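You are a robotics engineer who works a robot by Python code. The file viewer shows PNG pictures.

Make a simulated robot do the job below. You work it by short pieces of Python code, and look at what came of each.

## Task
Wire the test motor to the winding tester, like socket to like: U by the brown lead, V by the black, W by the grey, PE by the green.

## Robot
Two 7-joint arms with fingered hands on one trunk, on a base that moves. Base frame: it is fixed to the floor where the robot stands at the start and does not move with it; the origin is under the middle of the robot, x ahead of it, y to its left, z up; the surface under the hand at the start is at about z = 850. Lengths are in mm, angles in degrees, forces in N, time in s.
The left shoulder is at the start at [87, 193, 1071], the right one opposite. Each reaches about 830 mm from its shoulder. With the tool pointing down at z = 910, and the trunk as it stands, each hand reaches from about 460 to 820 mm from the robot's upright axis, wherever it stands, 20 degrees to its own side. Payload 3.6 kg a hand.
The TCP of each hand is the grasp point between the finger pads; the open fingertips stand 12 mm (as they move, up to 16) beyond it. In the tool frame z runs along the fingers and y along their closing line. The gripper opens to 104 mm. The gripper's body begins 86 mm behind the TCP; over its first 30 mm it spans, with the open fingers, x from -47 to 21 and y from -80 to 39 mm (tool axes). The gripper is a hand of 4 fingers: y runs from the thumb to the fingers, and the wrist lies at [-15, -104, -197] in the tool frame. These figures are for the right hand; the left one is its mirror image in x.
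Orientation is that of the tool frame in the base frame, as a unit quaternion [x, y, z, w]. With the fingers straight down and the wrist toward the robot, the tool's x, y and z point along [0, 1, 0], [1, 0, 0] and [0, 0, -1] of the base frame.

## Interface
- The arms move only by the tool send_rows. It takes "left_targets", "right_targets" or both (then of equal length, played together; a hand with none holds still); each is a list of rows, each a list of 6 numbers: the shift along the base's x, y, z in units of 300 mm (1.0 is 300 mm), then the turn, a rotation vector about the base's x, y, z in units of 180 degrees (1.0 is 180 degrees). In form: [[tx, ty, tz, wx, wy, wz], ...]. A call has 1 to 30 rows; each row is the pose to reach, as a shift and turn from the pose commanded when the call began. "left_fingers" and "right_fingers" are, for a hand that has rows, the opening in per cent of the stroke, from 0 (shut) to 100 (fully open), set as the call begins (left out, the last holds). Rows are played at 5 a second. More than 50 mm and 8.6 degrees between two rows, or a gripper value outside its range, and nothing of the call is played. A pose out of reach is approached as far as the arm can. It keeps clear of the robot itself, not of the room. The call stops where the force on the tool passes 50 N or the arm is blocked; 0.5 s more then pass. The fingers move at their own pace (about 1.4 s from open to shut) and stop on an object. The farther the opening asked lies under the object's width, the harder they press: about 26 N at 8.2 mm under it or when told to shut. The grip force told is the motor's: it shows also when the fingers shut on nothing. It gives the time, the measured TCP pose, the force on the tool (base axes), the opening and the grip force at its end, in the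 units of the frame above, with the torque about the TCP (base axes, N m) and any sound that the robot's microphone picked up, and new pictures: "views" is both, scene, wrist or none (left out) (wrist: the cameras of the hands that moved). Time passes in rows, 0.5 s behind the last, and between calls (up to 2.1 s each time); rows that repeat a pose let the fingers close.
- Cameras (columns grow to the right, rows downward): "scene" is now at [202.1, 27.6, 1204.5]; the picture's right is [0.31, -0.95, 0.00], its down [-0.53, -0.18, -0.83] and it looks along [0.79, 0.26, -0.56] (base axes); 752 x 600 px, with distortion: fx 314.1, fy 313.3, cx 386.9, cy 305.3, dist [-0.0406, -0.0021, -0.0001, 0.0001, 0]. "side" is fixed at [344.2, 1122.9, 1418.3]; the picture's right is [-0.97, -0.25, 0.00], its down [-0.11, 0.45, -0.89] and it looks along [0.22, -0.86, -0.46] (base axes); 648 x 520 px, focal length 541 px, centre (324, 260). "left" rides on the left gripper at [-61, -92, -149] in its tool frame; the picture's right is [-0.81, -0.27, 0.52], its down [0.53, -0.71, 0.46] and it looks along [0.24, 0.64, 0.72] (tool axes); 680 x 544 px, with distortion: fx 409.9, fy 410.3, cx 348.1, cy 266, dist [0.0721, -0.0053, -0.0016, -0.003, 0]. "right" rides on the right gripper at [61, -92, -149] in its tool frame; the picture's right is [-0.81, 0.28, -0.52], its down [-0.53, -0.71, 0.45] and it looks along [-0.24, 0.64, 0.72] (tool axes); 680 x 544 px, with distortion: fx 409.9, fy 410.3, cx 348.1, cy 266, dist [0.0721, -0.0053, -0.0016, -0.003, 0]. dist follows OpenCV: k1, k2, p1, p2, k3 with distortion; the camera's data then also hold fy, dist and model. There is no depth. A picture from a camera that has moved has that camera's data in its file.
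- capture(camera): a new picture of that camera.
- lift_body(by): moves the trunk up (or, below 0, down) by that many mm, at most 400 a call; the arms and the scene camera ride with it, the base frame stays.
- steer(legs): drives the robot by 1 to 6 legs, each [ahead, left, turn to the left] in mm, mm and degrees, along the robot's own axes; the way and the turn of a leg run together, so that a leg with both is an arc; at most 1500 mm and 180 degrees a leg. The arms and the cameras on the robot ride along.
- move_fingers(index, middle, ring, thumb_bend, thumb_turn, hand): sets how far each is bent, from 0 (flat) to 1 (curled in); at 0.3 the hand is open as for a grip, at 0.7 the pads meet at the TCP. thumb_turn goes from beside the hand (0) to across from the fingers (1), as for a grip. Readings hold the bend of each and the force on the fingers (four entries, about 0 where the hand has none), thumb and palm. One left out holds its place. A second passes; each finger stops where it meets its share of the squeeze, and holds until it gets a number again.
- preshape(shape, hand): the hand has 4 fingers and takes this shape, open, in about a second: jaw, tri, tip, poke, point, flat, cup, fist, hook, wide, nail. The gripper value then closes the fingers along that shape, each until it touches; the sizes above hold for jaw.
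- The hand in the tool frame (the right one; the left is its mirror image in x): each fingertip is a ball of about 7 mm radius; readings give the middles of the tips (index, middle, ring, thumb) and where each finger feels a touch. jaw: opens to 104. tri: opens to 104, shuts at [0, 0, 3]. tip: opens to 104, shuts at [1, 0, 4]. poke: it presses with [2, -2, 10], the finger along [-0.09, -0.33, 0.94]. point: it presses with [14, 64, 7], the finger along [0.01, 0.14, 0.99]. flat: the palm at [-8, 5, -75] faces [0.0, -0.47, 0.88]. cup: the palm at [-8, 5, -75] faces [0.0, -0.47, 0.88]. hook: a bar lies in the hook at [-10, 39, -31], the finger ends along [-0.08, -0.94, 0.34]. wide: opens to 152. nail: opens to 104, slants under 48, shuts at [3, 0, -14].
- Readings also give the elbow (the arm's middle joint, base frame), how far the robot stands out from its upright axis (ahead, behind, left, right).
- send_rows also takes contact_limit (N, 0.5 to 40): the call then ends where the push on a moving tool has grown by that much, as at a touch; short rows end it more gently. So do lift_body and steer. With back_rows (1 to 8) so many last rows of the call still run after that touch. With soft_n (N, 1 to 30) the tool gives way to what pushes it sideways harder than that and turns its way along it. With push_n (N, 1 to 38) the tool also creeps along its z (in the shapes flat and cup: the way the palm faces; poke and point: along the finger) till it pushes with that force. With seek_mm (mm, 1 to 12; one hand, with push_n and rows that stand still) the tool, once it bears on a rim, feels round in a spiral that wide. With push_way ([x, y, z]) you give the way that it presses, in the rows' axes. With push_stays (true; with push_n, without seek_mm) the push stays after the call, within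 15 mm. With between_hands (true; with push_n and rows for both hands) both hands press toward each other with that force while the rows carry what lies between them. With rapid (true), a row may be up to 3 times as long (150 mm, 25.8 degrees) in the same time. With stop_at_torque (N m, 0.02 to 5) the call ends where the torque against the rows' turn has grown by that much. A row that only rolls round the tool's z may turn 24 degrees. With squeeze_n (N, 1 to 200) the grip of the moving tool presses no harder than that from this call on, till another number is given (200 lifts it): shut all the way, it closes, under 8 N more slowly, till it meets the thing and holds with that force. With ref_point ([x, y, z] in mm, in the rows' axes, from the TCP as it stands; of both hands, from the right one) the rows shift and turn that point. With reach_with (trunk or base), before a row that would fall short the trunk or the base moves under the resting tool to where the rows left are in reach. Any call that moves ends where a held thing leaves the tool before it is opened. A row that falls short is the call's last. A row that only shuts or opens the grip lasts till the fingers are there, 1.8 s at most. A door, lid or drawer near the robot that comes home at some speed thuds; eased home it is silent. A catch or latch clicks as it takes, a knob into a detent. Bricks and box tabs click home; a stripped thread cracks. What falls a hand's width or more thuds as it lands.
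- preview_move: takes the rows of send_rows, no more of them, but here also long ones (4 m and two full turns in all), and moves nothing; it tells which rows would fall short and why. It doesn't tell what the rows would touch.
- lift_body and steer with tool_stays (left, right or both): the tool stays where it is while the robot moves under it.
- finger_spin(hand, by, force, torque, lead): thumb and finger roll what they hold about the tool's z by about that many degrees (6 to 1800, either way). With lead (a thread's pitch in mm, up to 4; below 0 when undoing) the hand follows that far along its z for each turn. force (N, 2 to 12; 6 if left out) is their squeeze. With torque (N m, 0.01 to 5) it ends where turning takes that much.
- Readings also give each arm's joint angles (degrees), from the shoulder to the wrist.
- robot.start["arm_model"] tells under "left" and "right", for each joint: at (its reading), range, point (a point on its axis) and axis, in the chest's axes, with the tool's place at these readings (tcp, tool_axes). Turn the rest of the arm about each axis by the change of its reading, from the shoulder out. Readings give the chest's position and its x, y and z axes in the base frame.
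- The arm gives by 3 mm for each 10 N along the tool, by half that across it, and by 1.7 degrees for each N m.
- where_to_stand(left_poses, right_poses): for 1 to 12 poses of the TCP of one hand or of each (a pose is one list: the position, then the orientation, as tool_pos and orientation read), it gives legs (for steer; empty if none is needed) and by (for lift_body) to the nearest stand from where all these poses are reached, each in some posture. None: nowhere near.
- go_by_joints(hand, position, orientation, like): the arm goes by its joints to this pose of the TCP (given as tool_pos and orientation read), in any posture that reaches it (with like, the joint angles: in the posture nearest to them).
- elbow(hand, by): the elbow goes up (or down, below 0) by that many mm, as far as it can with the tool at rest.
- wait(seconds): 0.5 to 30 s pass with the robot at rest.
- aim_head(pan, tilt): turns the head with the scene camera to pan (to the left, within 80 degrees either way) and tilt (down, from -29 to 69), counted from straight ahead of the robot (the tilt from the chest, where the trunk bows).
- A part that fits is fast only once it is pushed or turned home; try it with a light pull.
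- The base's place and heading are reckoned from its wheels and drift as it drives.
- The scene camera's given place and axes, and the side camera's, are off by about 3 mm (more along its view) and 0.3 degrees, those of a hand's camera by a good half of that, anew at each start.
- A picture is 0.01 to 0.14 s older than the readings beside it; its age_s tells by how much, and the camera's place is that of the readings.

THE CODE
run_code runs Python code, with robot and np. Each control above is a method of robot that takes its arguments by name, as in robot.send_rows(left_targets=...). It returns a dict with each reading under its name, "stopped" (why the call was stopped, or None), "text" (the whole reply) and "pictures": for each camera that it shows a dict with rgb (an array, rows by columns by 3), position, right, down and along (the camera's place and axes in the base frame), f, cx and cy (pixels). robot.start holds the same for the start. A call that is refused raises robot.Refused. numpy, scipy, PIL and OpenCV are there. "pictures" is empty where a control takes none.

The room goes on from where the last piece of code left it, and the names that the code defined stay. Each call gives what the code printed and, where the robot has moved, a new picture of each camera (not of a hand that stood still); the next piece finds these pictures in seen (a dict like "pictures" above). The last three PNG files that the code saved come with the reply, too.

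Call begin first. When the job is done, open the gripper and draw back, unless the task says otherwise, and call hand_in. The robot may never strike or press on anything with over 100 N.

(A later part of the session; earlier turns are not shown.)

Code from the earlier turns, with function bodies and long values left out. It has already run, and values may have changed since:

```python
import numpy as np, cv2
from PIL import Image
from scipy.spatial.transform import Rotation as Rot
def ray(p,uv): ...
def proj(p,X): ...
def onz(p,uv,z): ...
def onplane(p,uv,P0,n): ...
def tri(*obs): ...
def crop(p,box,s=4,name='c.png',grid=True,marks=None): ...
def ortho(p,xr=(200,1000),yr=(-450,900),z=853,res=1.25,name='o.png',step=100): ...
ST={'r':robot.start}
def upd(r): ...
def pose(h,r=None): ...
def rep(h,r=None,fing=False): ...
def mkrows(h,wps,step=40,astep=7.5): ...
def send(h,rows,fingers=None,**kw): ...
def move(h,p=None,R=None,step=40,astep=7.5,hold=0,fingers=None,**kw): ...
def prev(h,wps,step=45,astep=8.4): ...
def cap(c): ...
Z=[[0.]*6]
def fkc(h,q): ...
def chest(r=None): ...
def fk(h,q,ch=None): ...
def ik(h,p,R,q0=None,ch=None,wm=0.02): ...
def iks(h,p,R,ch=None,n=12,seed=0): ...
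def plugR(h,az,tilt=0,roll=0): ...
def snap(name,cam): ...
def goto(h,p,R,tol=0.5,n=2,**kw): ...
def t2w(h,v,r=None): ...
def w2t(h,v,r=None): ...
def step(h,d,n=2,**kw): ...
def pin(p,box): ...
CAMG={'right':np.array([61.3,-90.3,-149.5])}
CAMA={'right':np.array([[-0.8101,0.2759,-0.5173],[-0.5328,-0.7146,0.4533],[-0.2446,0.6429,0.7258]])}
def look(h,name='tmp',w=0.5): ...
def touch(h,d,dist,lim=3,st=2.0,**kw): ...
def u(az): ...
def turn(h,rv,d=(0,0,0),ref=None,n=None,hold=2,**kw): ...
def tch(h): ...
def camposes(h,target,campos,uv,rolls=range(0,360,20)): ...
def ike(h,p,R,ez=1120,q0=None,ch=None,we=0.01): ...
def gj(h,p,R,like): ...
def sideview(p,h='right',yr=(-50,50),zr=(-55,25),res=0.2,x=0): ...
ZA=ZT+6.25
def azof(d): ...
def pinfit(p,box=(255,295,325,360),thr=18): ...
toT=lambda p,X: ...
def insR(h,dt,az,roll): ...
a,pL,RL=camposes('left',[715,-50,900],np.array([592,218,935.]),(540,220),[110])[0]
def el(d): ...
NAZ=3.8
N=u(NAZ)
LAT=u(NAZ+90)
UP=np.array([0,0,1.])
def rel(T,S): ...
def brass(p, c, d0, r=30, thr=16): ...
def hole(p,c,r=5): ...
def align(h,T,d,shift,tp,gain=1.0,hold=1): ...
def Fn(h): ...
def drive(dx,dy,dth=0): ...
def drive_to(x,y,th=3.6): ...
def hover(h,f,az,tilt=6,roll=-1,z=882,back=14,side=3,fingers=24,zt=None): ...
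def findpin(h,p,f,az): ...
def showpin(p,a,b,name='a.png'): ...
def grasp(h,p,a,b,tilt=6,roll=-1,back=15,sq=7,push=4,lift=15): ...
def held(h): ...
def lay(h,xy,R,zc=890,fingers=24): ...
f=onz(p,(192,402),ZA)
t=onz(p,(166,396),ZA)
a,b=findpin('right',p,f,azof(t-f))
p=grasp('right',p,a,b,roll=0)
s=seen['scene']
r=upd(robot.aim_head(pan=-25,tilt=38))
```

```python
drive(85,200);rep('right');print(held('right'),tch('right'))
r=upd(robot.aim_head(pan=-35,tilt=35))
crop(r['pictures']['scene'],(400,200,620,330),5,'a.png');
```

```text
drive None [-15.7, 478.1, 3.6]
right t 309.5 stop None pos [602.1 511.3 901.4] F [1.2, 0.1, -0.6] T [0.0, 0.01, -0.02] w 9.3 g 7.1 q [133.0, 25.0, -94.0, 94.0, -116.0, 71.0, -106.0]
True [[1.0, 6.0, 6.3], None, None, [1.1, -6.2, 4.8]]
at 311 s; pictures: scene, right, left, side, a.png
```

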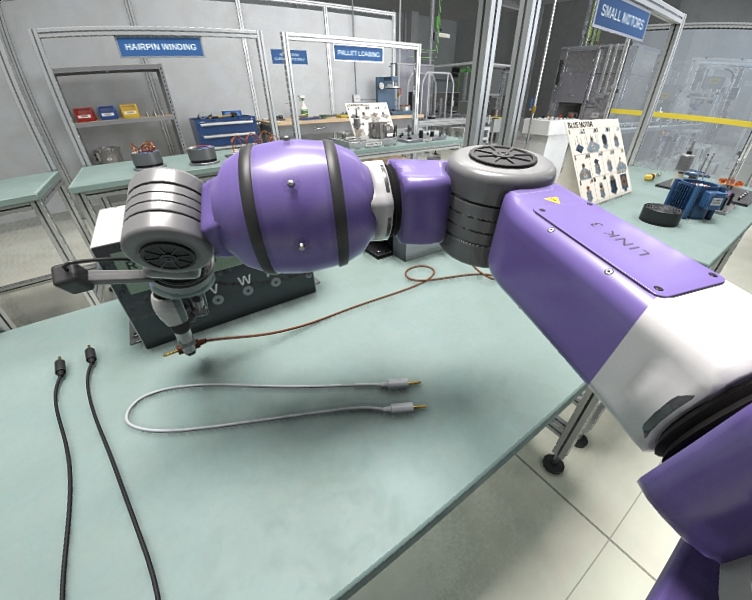

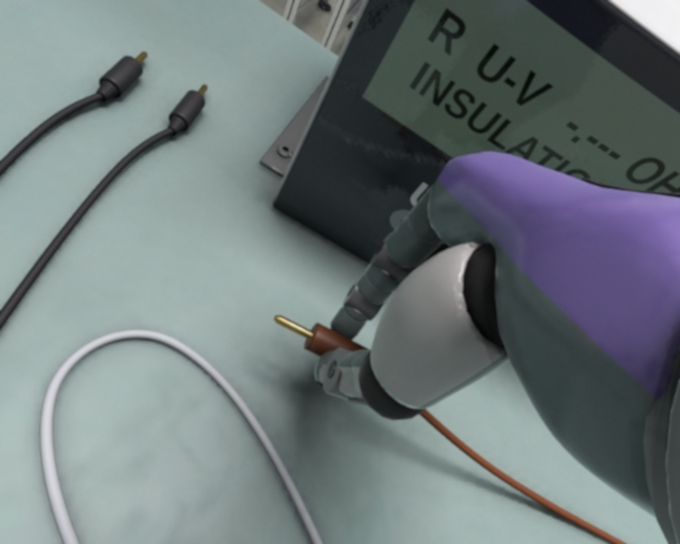

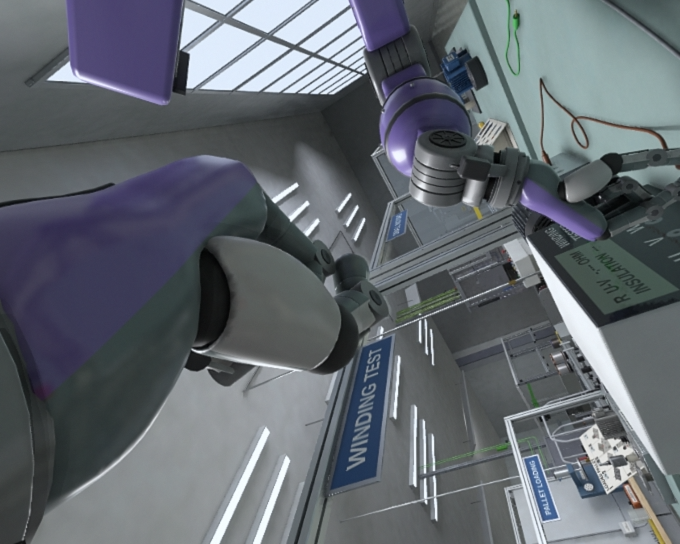

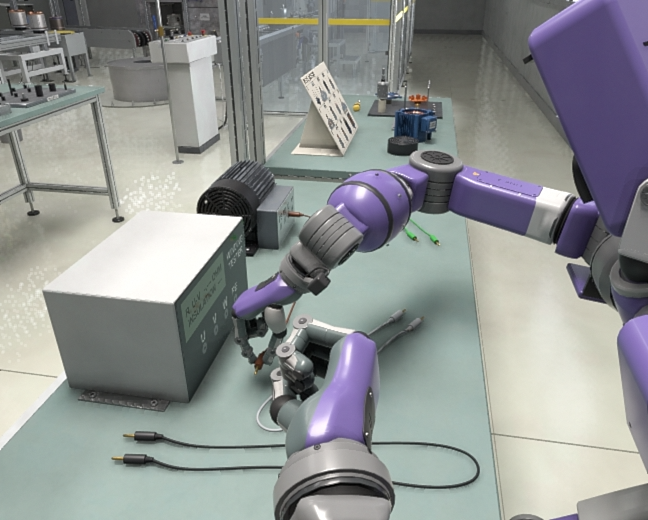

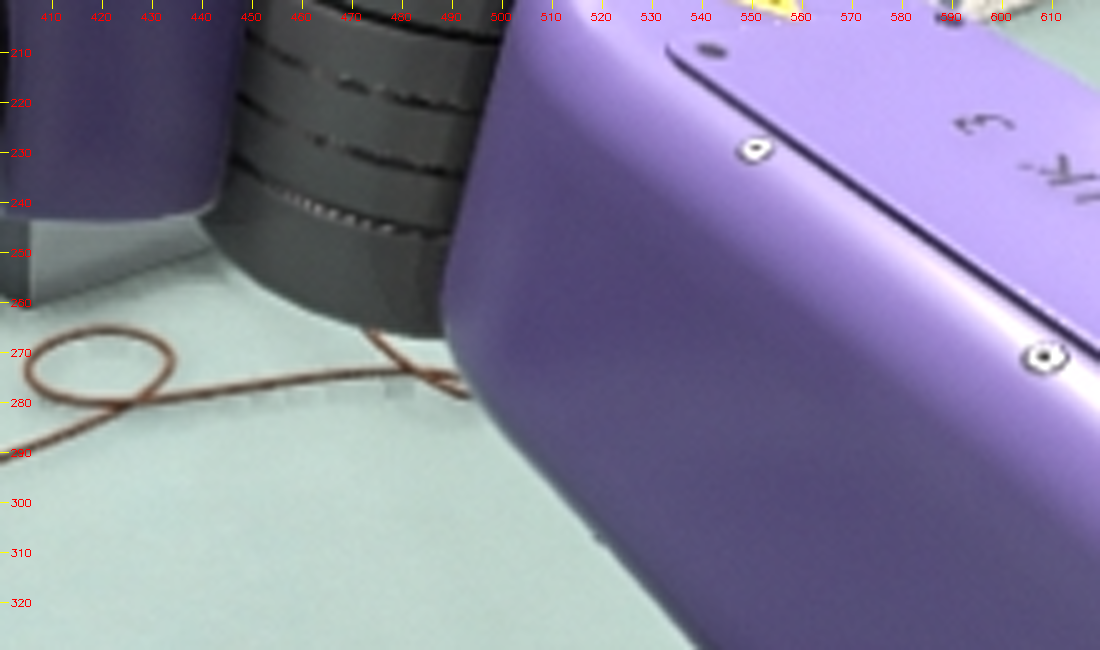

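```python
X,Y,H=ST['r']['robot x, y, heading'];d=np.array([50-X,580-Y,0])
r=upd(robot.steer(legs=[[float(d@u(H)),float(d@u(H+90)),0]],tool_stays='right'));print(r['stopped'],r['robot x, y, heading']);rep('right');print(held('right'))
Ri=plugR('right',NAZ,6,30)
print(prev('right',[([600,497,908],Ri)])['text'])
r=move('right',[600,497,908],Ri,step=15,astep=5,hold=1);rep('right',fing=True);print(tch('right'),r['right_elbow'])
r=upd(robot.aim_head(pan=-10,tilt=38))
```

```text
None [52.2, 581.6, 3.6]
right t 314.2 stop None pos [601.9 511.8 901.3] F [0.5, 0.7, -1.0] T [0.03, -0.02, 0.0] w 9.3 g 6.6 q [134.0, 47.0, -94.0, 118.0, -117.0, 73.0, -104.0]
True
every row is in reach
right fingertips at the last pose, as now bent (base frame): [[603.0, 491.0, 900.0], [588.0, 470.0, 959.0], [570.0, 468.0, 964.0], [600.0, 509.0, 912.0]]
right t 318.8 stop None pos [599.9 498.1 906.7] F [0.9, 0.3, 0.7] T [-0.02, 0.04, 0.04] w 10.4 g 6.6 q [132.0, 38.0, -86.0, 100.0, -91.0, 101.0, -26.0]
   tips [[2.0, 10.3, 3.8], [-8.6, -2.0, -59.2], [-25.2, -4.1, -65.1], [0.8, -11.8, 1.6]] ff [5.0, 0.0, 0.0, 0.0, 5.0, 0.0] bend [0.67, 1.0, 1.0, 0.65, 1.0]
[[2.2, 5.9, 5.1], None, None, [0.9, -7.7, 3.8]] [423.2, 240.6, 1091.1]
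at 320 s; pictures: scene, right, left, side
```

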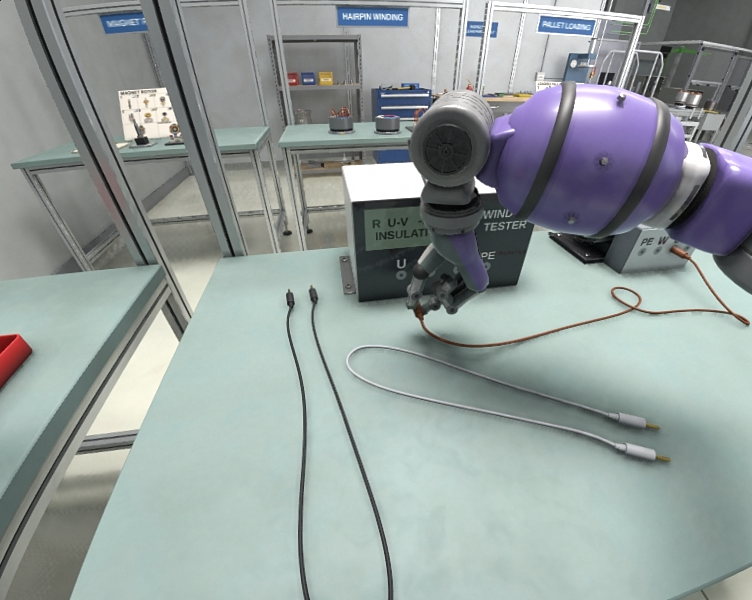

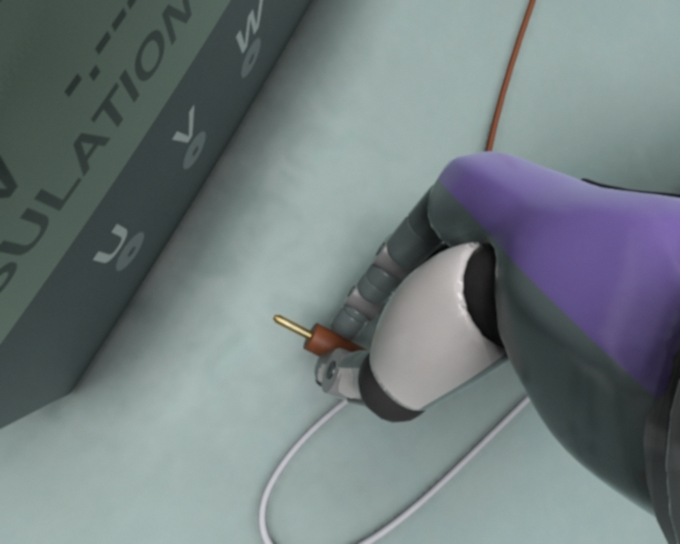

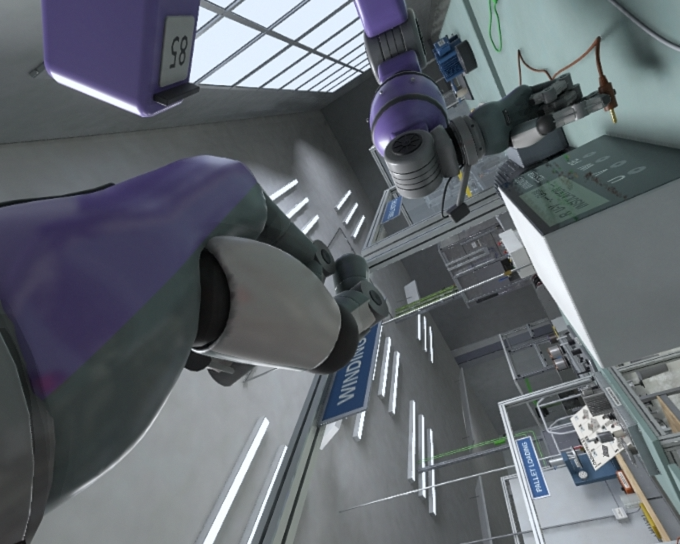

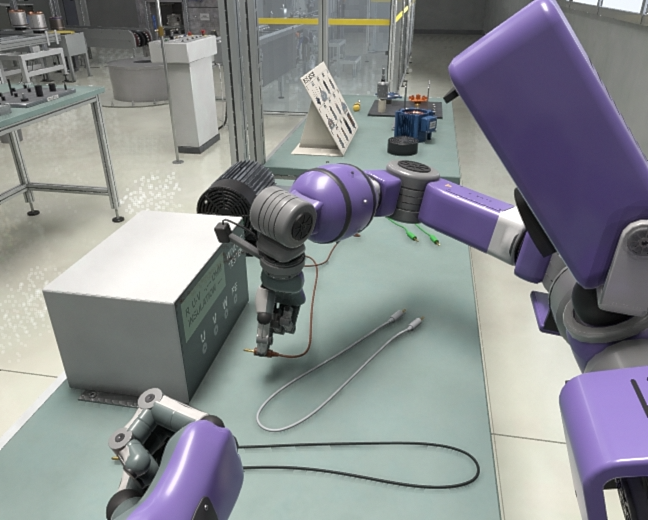

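```python
pr=look('right');SS=[onz(pr,hole(pr,c,4),901) for c in[(130,251),(194,150),(250,58)]];print(SS,azof(SS[0]-SS[2])-90)
def viewpose(v,S,back=145,lat=268,up=36,a=110):
    sg=1 if v=='left' else -1
    cam=np.array(S)-back*N+sg*lat*LAT+up*UP;tg=np.array(S)-25*N
    A=CAMA[v];uv=(540,220) if v=='left' else (156,220)
    vv=A[2]+A[0]*(uv[0]-348)/410+A[1]*(uv[1]-266)/410;vv/=np.linalg.norm(vv);w=tg-cam;w/=np.linalg.norm(w)
    # roll about the line of sight so that the hand lies above the camera and a little away from the panel
    want=np.cos(np.radians(a-90))*UP-np.sin(np.radians(a-90))*np.cross(UP,w)*sg
    R=Rot.align_vectors([w,want],[vv,-CAMG[v]],weights=[1e4,1])[0]
    return cam-R.apply(CAMG[v]),R
pv,Rv=viewpose('left',[735,-52,901]);print(pv,pL,np.degrees((Rv*RL.inv()).magnitude()))
pv,Rv=viewpose('left',SS[0]);print(pv)
print(prev('left',[(pv-40*N+110*LAT+70*UP,Rv),(pv,Rv)])['text'])
r=move('left',pv-40*N+110*LAT+70*UP,Rv);r=move('left',pv,Rv,step=20,hold=1);rep('left');print(r['left_elbow'])
pl=look('left');pr=look('right',w=0)
c=proj(pl,SS[0]-35*N);crop(pl,(c[0]-70,c[1]-90,c[0]+70,c[1]+80),6,'a.png');crop(pr,(90,120,340,370),4,'b.png');
```

```text
[array([696.48, 513.6 , 901.  ]), array([700.03, 464.01, 901.  ]), array([702.86, 414.41, 901.  ])] 3.6820161408433876
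[ 623.18   41.12 1005.89] [ 679.6    70.43 1005.55] 31.099392283098094
[ 584.66  606.72 1005.89]
every row is in reach
left fingertips at the last pose, as now bent (base frame): [[544.0, 644.0, 988.0], [538.0, 643.0, 1002.0], [531.0, 646.0, 1015.0], [568.0, 604.0, 977.0]]
left t 324.3 stop None pos [ 583.6  606.2 1005. ] F [-0.6, -0.5, 0.5] T [-0.03, 0.0, 0.03] w 0.2 g 0.0 q [-46.0, 125.0, 69.0, 120.0, 58.0, 19.0, -85.0]
[310.2, 1029.8, 1074.0]
at 325 s; pictures: scene, left, side, a.png, b.png
```

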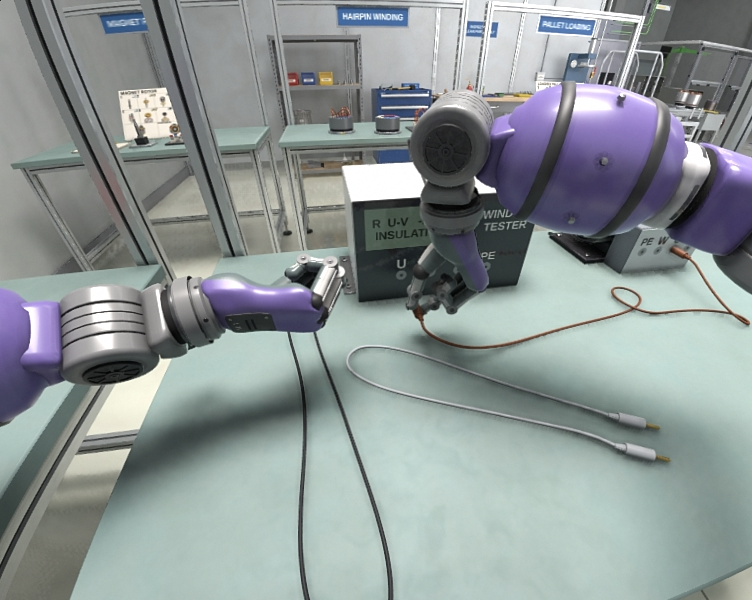

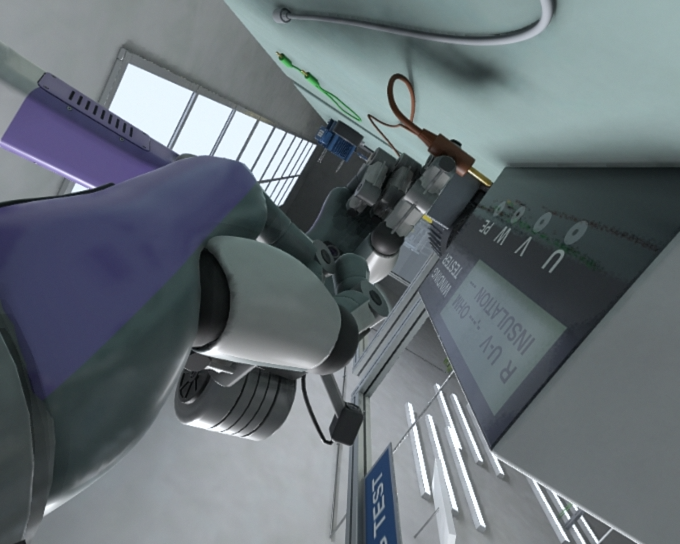

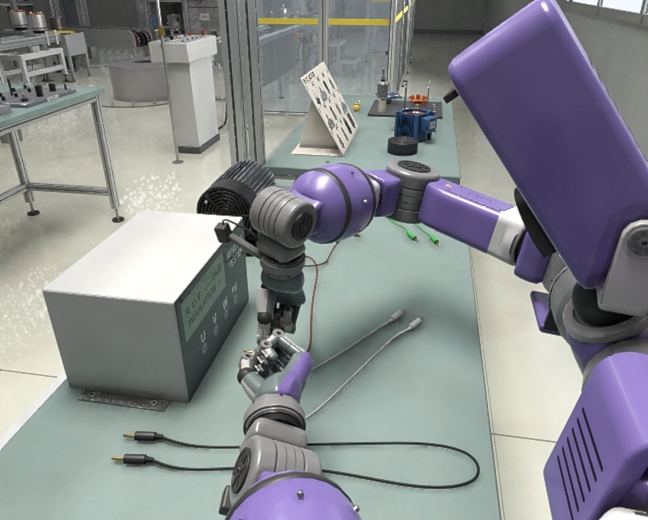

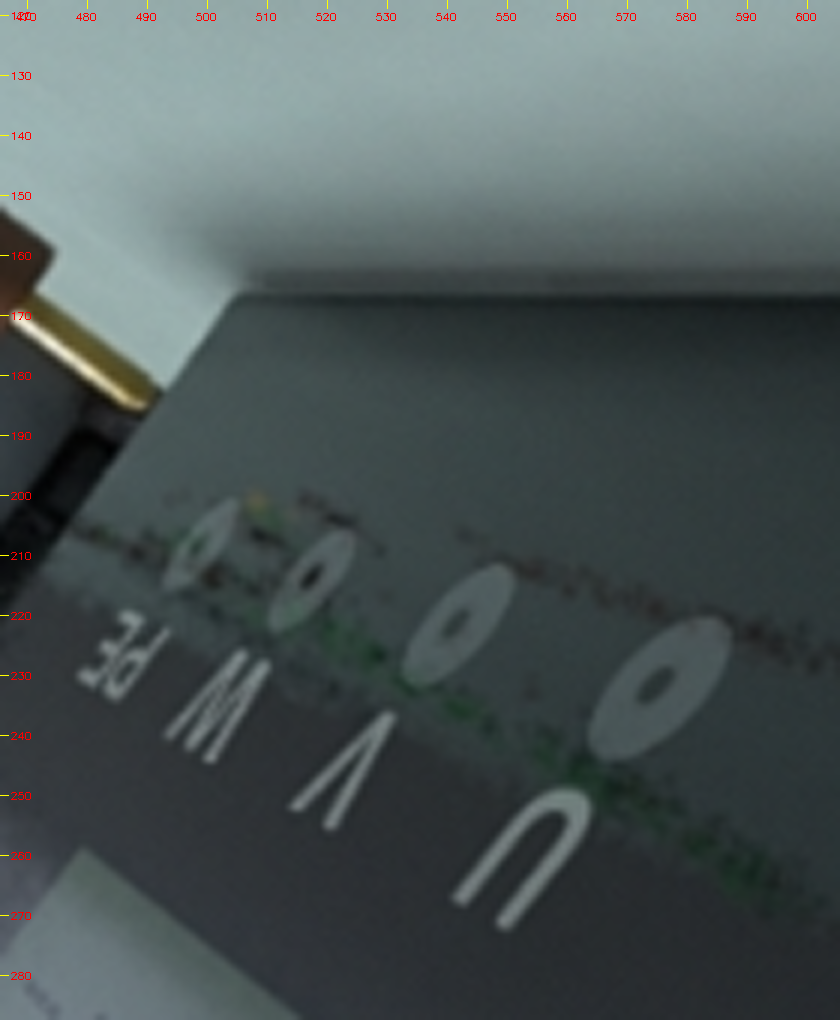

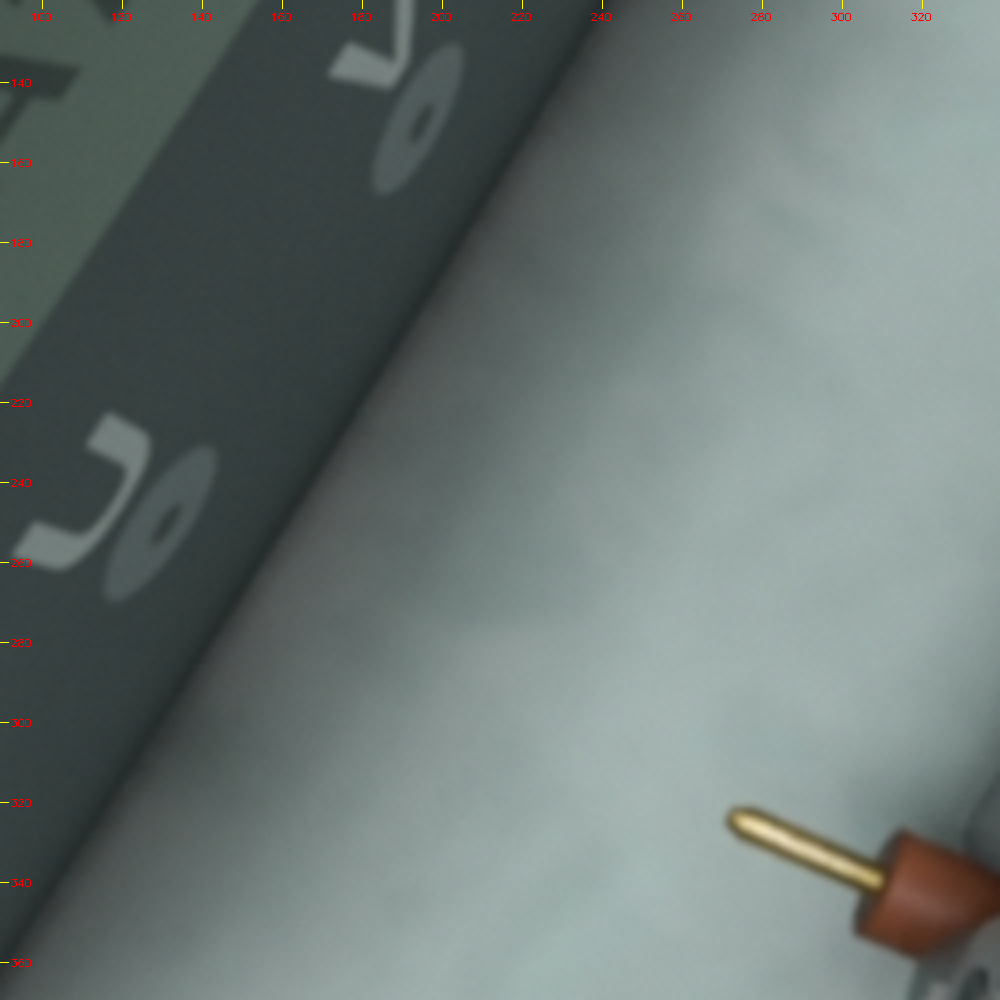

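```python
def ownpin(h,p):
    if h=='right':return brass(p,(293,329),[-1,-0.45],r=34)
    return brass(p,(403,329),[1,-0.45],r=34)
def measure(h,v,po,pw,ho,hw,pinw,show=True,tipw=None,basew=None):
    a,b=ownpin(h,po);ho=hole(po,ho,4) if ho is not None else None;hw=hole(pw,hw,4)
    al,bl=brass(pw,pinw,hw-np.array(pinw),r=22)
    if tipw is not None:al=np.array(tipw)
    if basew is not None:bl=np.array(basew)
    T,e1=tri((po,a),(pw,al));B,e2=tri((po,b),(pw,bl));S_,e3=tri((po,ho),(pw,hw))
    e=rel(T,S_);print('to go',e,'pin az,el',round(azof(T-B),1),round(el(T-B),1),'len',round(np.linalg.norm(T-B),1),'res',e1[0].round(1),e3[0].round(1),'S',S_,'tip in tool',toT(po,T))
    if show:
        c=(al+hw)/2;w=max(45,np.abs(al-hw).max()/2+32);A=crop(pw,(c[0]-w,c[1]-w,c[0]+w,c[1]+w),350/w,None,marks=[al,bl,hw])
        c=(b+ho)/2;w=max(45,np.abs(b-ho).max()/2+25);Bm=crop(po,(c[0]-w,c[1]-w,c[0]+w,c[1]+w),350/w,None,marks=[a,b,ho])
        hh=min(A.shape[0],Bm.shape[0]);Image.fromarray(np.hstack([A[:hh],Bm[:hh]])).save('a.png')
    return dict(T=T,B=B,S=S_,e=e,po=po,pw=pw,ho=ho,hw=hw,al=al,bl=bl,a=a,b=b)
def remeasure(h,v,m,shift):
    pw=look(v);po=look(h,w=0)
    ho=m['ho']+proj(po,m['S'])-proj(m['po'],m['S']);hw=m['hw']+proj(pw,m['S'])-proj(m['pw'],m['S'])
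    mid=(m['T']+m['B'])/2;pinw=(m['al']+m['bl'])/2+proj(pw,mid+shift)-proj(m['pw'],mid)
    return measure(h,v,po,pw,ho,hw,pinw)
def lineup(h,v,m,standoff,gain=0.8,rot=True):
    e=m['e'];sh=np.array([e[0]-standoff,e[1],e[2]])
    align(h,m['T'],m['T']-m['B'] if rot else N+1e-6,sh,m['po']['tp'],gain=gain)
    return remeasure(h,v,m,sh[0]*N+sh[1]*LAT+sh[2]*UP)
m=measure('right','left',pr,pl,(131,250),(574.5,231.5),(480,176))
m=lineup('right','left',m,45);rep('right',fing=True)
```

```text
to go [63.76 -0.8  -3.48] pin az,el 6.5 4.4 len 17.8 res 2.3 2.4 S [694.1  512.28 900.48] tip in tool [30.02 -4.24  9.83]
to go [43.92  2.6   0.92] pin az,el 1.6 -2.4 len 17.0 res 2.3 1.0 S [691.77 513.37 900.23] tip in tool [29.98 -2.26 10.41]
right t 326.1 stop None pos [617.9 500.6 905.3] F [-0.4, -0.6, -0.9] T [0.01, 0.02, -0.01] w 8.8 g 7.0 q [132.0, 34.0, -86.0, 91.0, -89.0, 103.0, -28.0]
   tips [[0.5, 9.1, 3.9], [-8.6, -2.0, -59.2], [-25.2, -4.1, -65.1], [0.9, -11.6, 2.3]] ff [5.5, 0.0, 0.0, 0.1, 5.4, 0.0] bend [0.67, 1.0, 1.0, 0.65, 1.0]
at 326 s; pictures: scene, right, side, a.png
```

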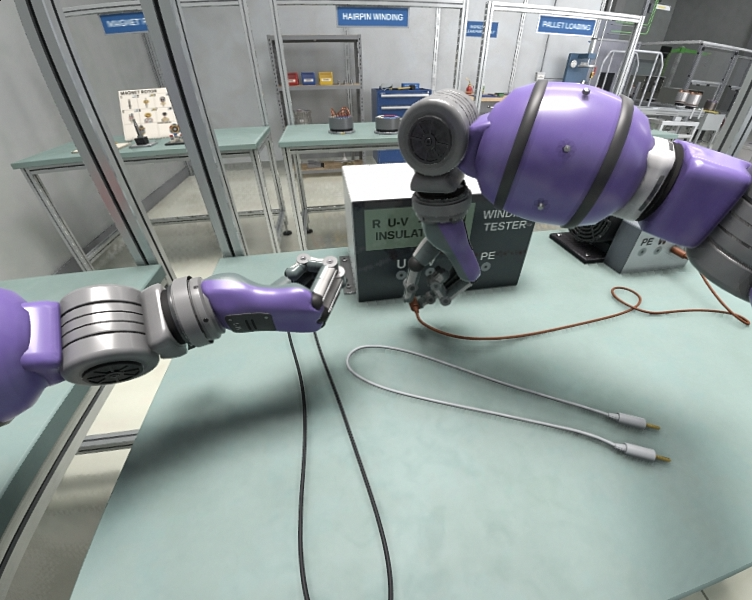

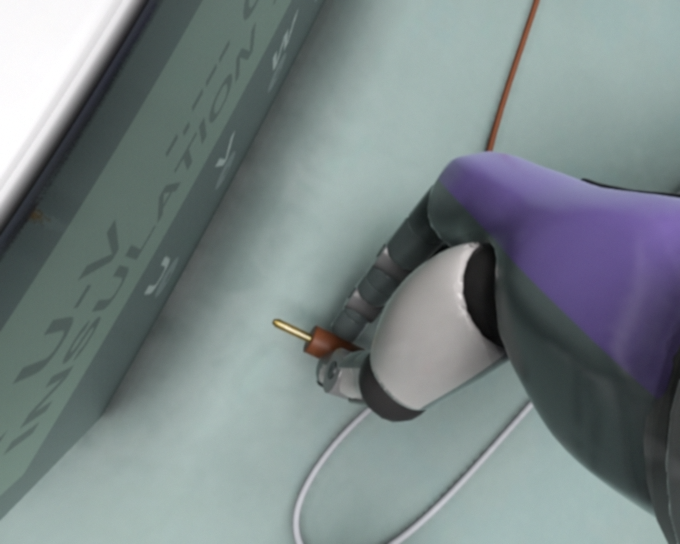

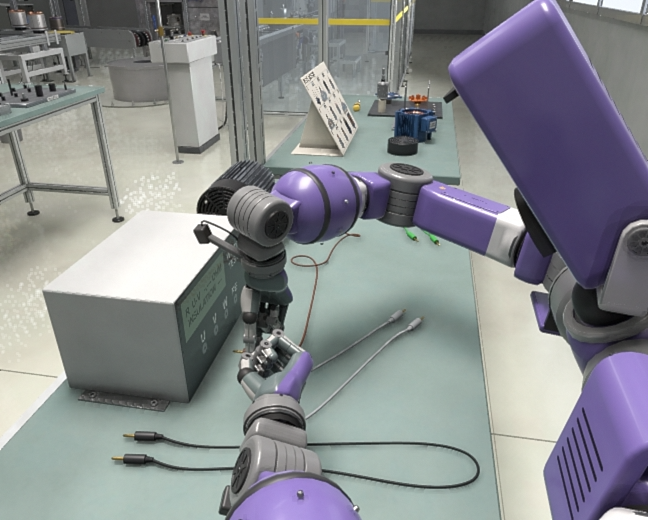

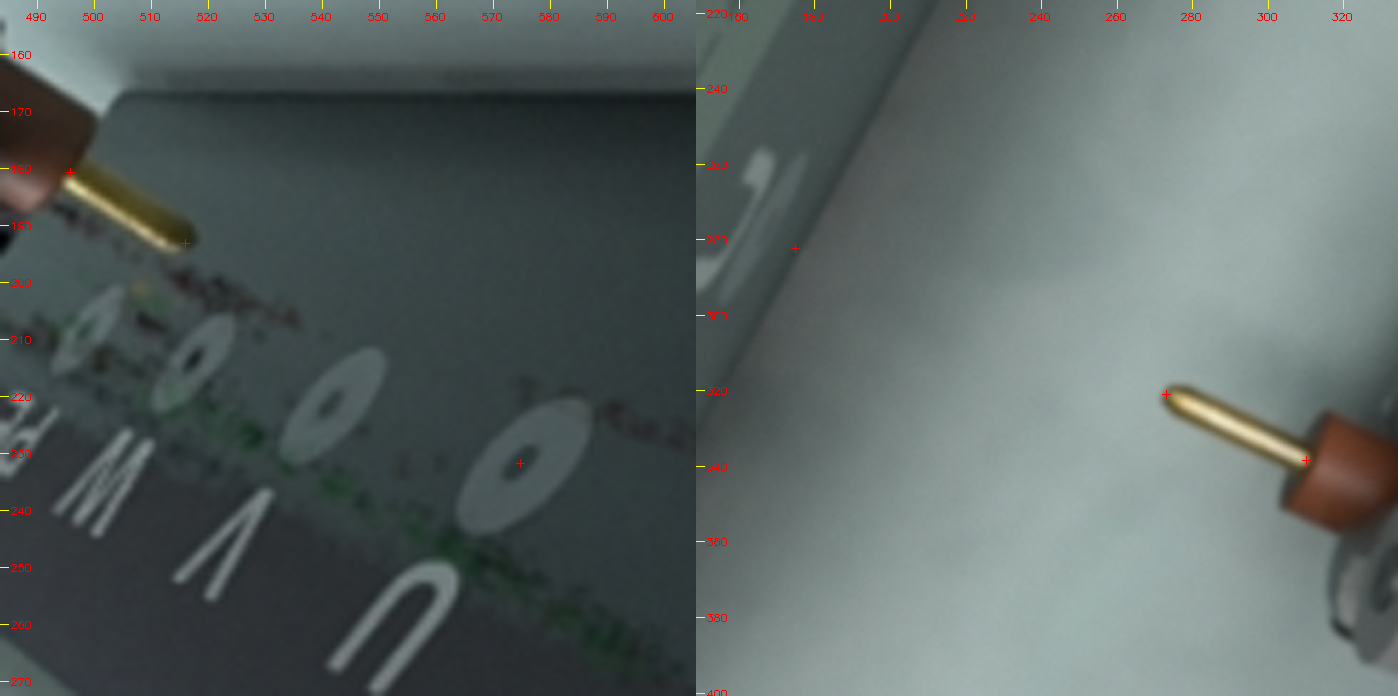

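```python
def ring(p,S,c,sign,rad=9.0,search=8):
    th=np.linspace(0,2*np.pi,60);circ=lambda r:proj(p,np.array(S)+r*(np.outer(np.cos(th),LAT)+np.outer(np.sin(th),UP)))-proj(p,S)
    K=4;C=circ(rad);hw_=int(np.abs(C).max()+4);n=(2*hw_+1)*K
    def poly(P):
        im=np.zeros((n,n),'u1');cv2.fillPoly(im,[np.round(((P+hw_+.5)*K-.5)*16).astype('i4')],255,cv2.LINE_AA,4);return im.astype('f4')/255
    big=poly(C);t=sign*big-(poly(circ(2.2))*(1.0 if sign>0 else 1.5));t=cv2.GaussianBlur(t,(0,0),K*0.8)
    mask=cv2.dilate(big,cv2.getStructuringElement(cv2.MORPH_ELLIPSE,(4*K+1,4*K+1)))>0.5
    c=np.round(c).astype(int);r=hw_+search
    g=cv2.copyMakeBorder(p['rgb'].astype('f4').mean(2),r,r,r,r,cv2.BORDER_REPLICATE)[c[1]:c[1]+2*r+1,c[0]:c[0]+2*r+1]
    g=cv2.resize(g,None,fx=K,fy=K,interpolation=cv2.INTER_CUBIC)
    M=cv2.matchTemplate(g,t,cv2.TM_CCOEFF_NORMED,mask=mask.astype('f4'));M=np.nan_to_num(M,nan=-1,posinf=-1)
    j,i=np.unravel_index(M.argmax(),M.shape);return c+np.array([i,j])/K-search,M.max()
SIGN=[1]
def measure(h,v,po,pw,ho,hw,pinw,Sg,show=True,tipw=None,basew=None):
    a,b=ownpin(h,po);ho,s1=ring(po,Sg,ho,SIGN[0]);hw,s2=ring(pw,Sg,hw,SIGN[0])
    al,bl=brass(pw,pinw,hw-np.array(pinw),r=22)
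    if tipw is not None:al=np.array(tipw)
    if basew is not None:bl=np.array(basew)
    T,e1=tri((po,a),(pw,al));B,e2=tri((po,b),(pw,bl));S_,e3=tri((po,ho),(pw,hw))
    e=rel(T,S_);print('to go',e,'pin az,el',round(azof(T-B),1),round(el(T-B),1),'len',round(np.linalg.norm(T-B),1),'res',e1[0].round(1),e3[0].round(1),'match',round(s1,2),round(s2,2),'S',S_,'tip in tool',toT(po,T))
    if show:
        c=(al+hw)/2;w=max(45,np.abs(al-hw).max()/2+32);A=crop(pw,(c[0]-w,c[1]-w,c[0]+w,c[1]+w),350/w,None,marks=[al,bl,hw])
        c=(b+ho)/2;w=max(45,np.abs(b-ho).max()/2+25);Bm=crop(po,(c[0]-w,c[1]-w,c[0]+w,c[1]+w),350/w,None,marks=[a,b,ho])
        hh=min(A.shape[0],Bm.shape[0]);Image.fromarray(np.hstack([A[:hh],Bm[:hh]])).save('a.png')
    return dict(T=T,B=B,S=S_,e=e,po=po,pw=pw,ho=ho,hw=hw,al=al,bl=bl,a=a,b=b)
def remeasure(h,v,m,shift):
    pw=look(v);po=look(h,w=0)
    ho=m['ho']+proj(po,m['S'])-proj(m['po'],m['S']);hw=m['hw']+proj(pw,m['S'])-proj(m['pw'],m['S'])
    mid=(m['T']+m['B'])/2;pinw=(m['al']+m['bl'])/2+proj(pw,mid+shift)-proj(m['pw'],mid)
    return measure(h,v,po,pw,ho,hw,pinw,m['S'])
m=measure('right','left',m['po'],m['pw'],(168,278),(574.5,231.5),(506,187),m['S'])
```

```text
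to go [46.43  1.19  0.89] pin az,el 1.6 -2.4 len 17.0 res 2.3 2.3 match 0.82 0.96 S [694.36 512.13 900.2 ] tip in tool [29.98 -2.26 10.41]
at 326 s; pictures: a.png
```

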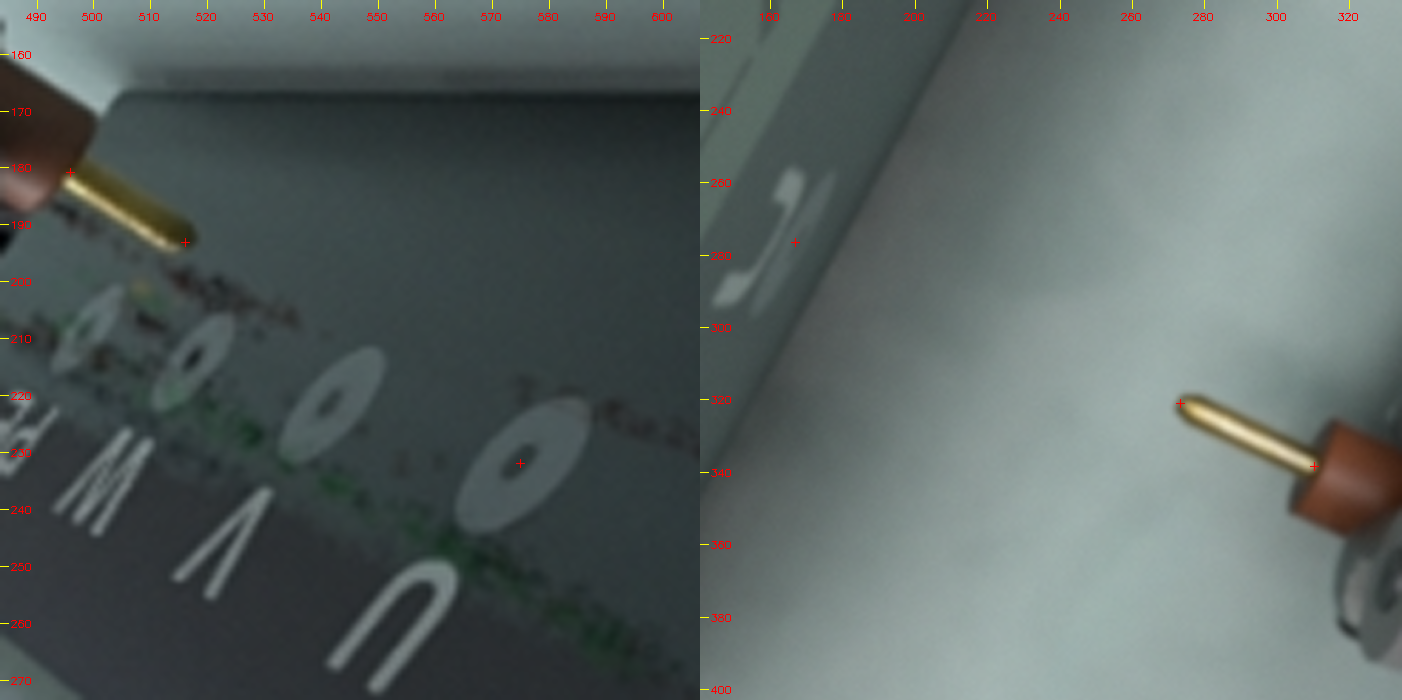

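```python
print('own camera at',m['po']['position'])
def near(h,v,m,gap=5,rotgain=0.4):
    e=m['e'];sh=np.array([e[0]-gap,e[1],e[2]])
    d=m['T']-m['B'];d/=np.linalg.norm(d);ax=np.cross(d,N);rv=np.degrees(ax)*rotgain
    r=turn(h,rv,sh[0]*N+sh[1]*LAT+sh[2]*UP,ref=m['T']-m['po']['tp'],n=6,hold=1,contact_limit=4);print(r['stopped'])
    return nearlook(h,v,m,gap)
def nearlook(h,v,m,gap):
    pw=look(v);po=look(h,w=0)
    hw=m['hw']+proj(pw,m['S'])-proj(m['pw'],m['S']);off=hw-proj(pw,m['S'])
    c=proj(pw,m['S']-(gap+9)*N)+off;al,bl=brass(pw,c,hw-c,r=22)
    # tip on the vertical plane through the socket axis
    Tw=onplane(pw,al-off,m['S'],LAT);ew=rel(Tw,m['S'])
    To=po['tp']+po['tR'].apply(toT(m['po'],m['T']));a_=ownpin(h,po)
    print('side view: gap %.1f up %.1f'%(ew[0],ew[2]),' by arm pose',rel(To,m['S']),'own pin',None if a_ is None else (a_[0]-m['a'],a_[1]-m['b']))
    Image.fromarray(np.hstack([crop(pw,(hw[0]-40,hw[1]-40,hw[0]+40,hw[1]+40),9,None,marks=[al,hw]),crop(po,(m['b'][0]-45,m['b'][1]-45,m['b'][0]+45,m['b'][1]+45),8,None)[:720]])).save('a.png')
    return ew,rel(To,m['S']),po,pw
ew,ea,po,pw=near('right','left',m)
```

```text
own camera at [ 675.63  506.69 1081.8 ]
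None
side view: gap 5.4 up -0.5  by arm pose [ 3.19  0.24 -0.34] own pin None
at 329 s; pictures: scene, right, side, a.png
```

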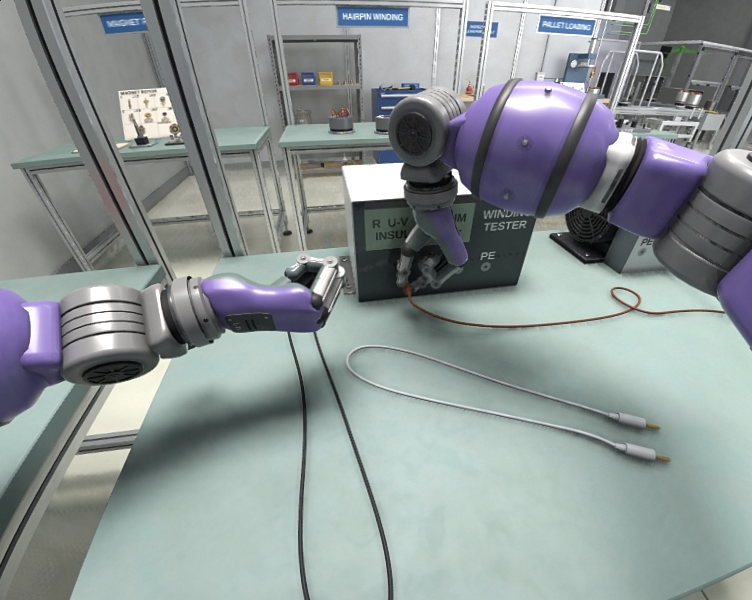

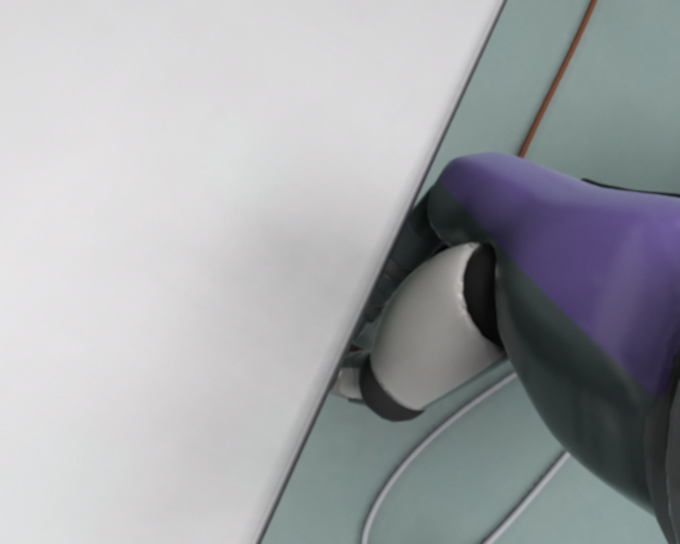

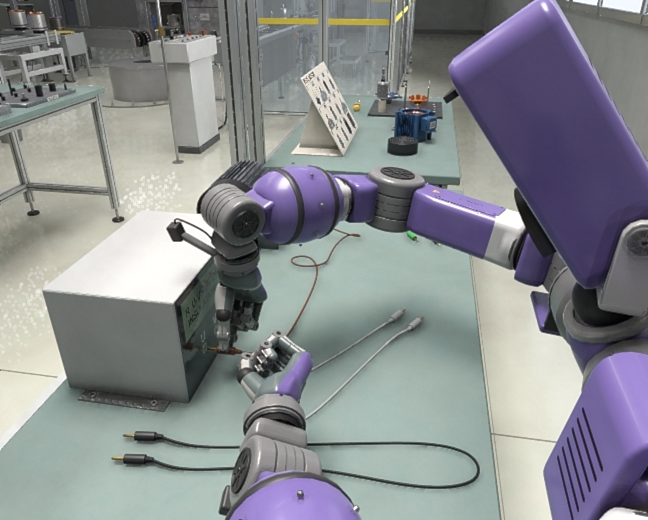

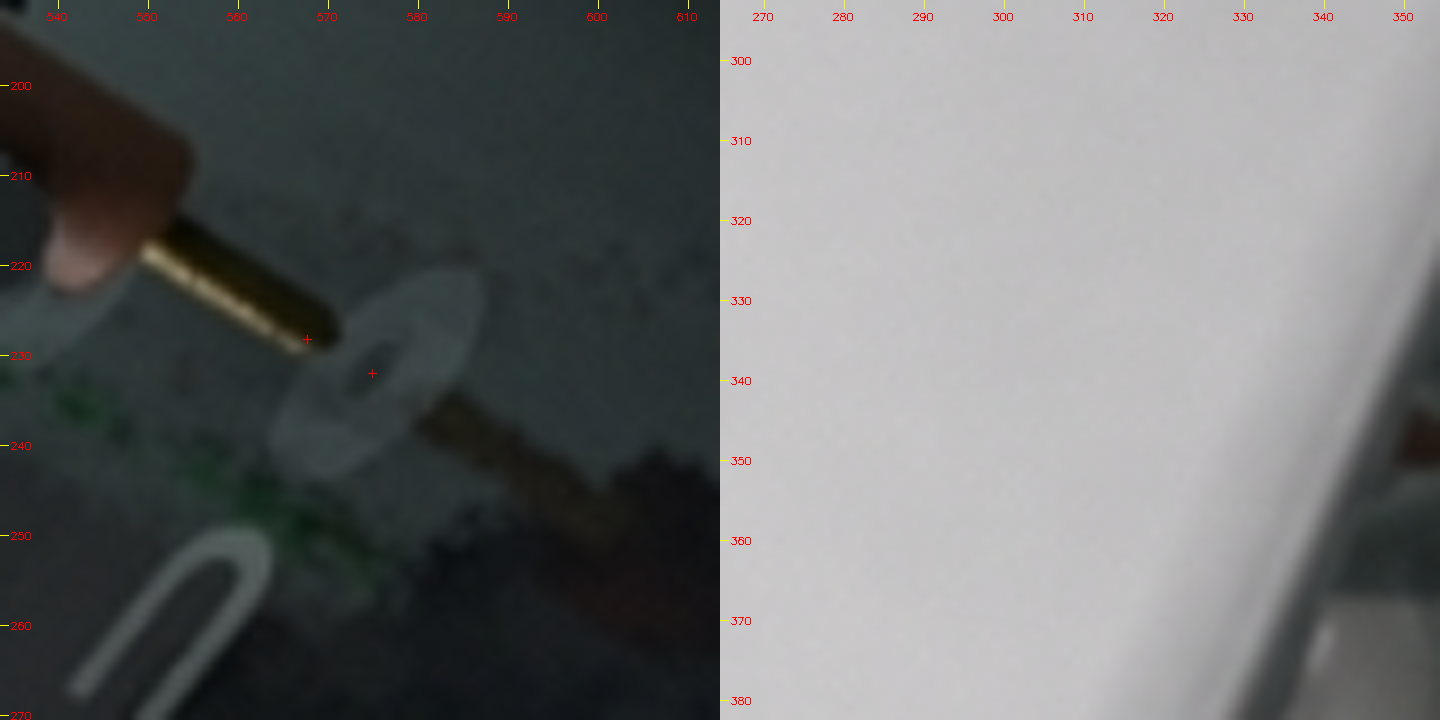

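```python
def side(v,m,w=40):
    pw=look(v);hw=m['hw']+proj(pw,m['S'])-proj(m['pw'],m['S']);return crop(pw,(hw[0]-w,hw[1]-w,hw[0]+w,hw[1]+w),280/w,None)[:550,:550]
def enter(h,v,m,dist,lim=4):
    p0=pose(h)[0];r=touch(h,N,dist,lim=lim,st=1);im=side(v,m);rep(h);print(r['stopped'],rel(p0,pose(h)[0]),ST['r'][h+'_finger forces'],tch(h));return im
Image.fromarray(enter('right','left',m,11)).save('a.png')
```

```text
right t 331.7 stop None pos [670.6 503.6 905.8] F [-2.9, -1.3, 0.1] T [0.0, 0.01, -0.01] w 7.6 g 7.0 q [132.0, 28.0, -87.0, 76.0, -92.0, 102.0, -38.0]
None [10.08 -0.67 -0.9 ] [6.0, 0.0, 0.0, 0.0, 5.0, 0.1] [[0.5, 5.2, 6.5], None, None, [0.3, -7.5, 4.6]]
at 332 s; pictures: scene, right, side, a.png
```

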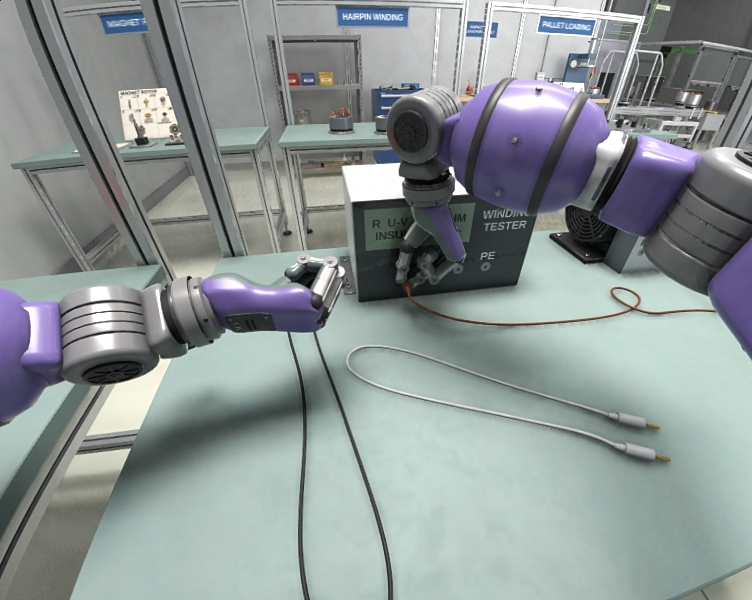

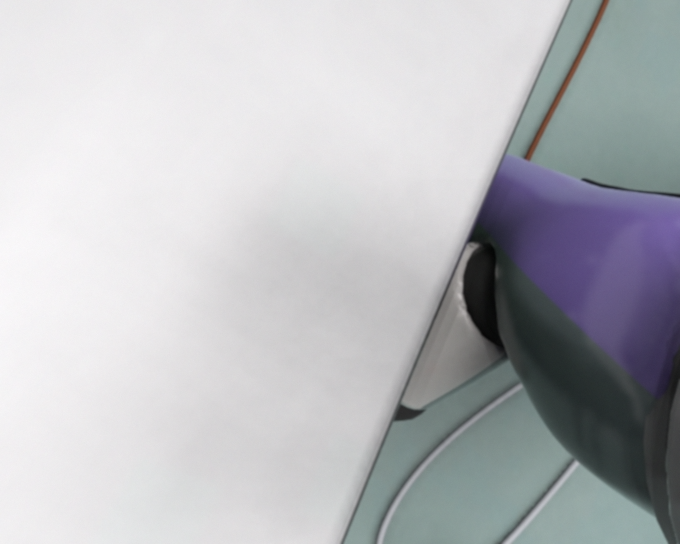

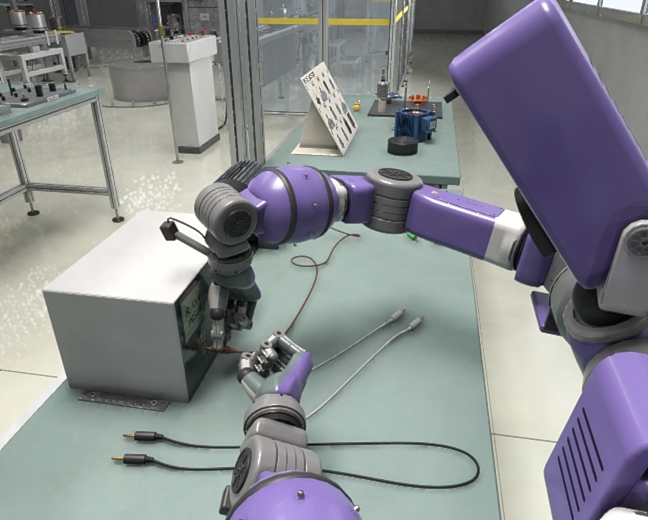

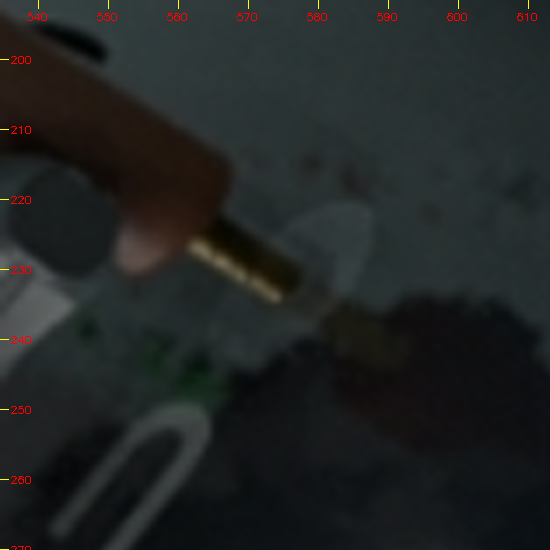

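```python
R1=plugR('right',NAZ,15,25);print('first case offset',rel(np.array([734.79,-50.79,901.07]),np.array([710.4,-55.7,902.8])+R1.apply([0.5,-1,3.5])))
im1=enter('right','left',m,2.5,lim=4)
def regrip(h,v,m,out=10,tilt=18,roll=25,off=(0,0),op=26):
    turn(h,[0,0,0],-1.5*N,hold=4,fingers=op)
    R=plugR(h,NAZ,tilt,roll);G=m['S']-(out+17)*N+off[0]*LAT+off[1]*UP
    r=move(h,G-R.apply([0,-1,3]),R,step=2,astep=2.5,hold=1,contact_limit=5);print(r['stopped'])
    im=side(v,m);rep(h);return im
def feel(h):
    r=send(h,Z*11,fingers=0,squeeze_n=5);ts=[]
    for i in range(3):
        upd(robot.wait(seconds=0.5));t=tch(h)
        if t and t[0] and t[3]:ts.append([t[0],t[3]])
    rep(h);t=np.mean(ts,0) if ts else None;print('touch',None if t is None else t.tolist(),ST['r'][h+'_fingertips'][0],ST['r'][h+'_fingertips'][3],ST['r'][h+'_finger forces']);return t
im2=regrip('right','left',m,off=(0,-0.5));Image.fromarray(np.hstack([im1,im2])).save('a.png')
```

```text
first case offset [-23.27  -1.    -0.79]
right t 333.3 stop None pos [671.1 504.7 907.4] F [-2.4, -0.9, 0.5] T [0.03, 0.01, 0.01] w 7.2 g 7.0 q [132.0, 28.0, -87.0, 75.0, -92.0, 102.0, -39.0]
None [0.57 1.06 1.6 ] [5.6, 0.0, 0.0, 0.0, 4.6, 0.0] [[1.2, 5.3, 6.5], None, None, [-0.5, -8.0, 5.0]]
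None
right t 336.8 stop None pos [665.9 509.  903.6] F [-0.4, 0.0, -0.8] T [0.0, -0.01, 0.01] w 24.6 g 0.1 q [132.0, 31.0, -90.0, 92.0, -103.0, 98.0, -22.0]
at 337 s; pictures: scene, right, side, a.png
```

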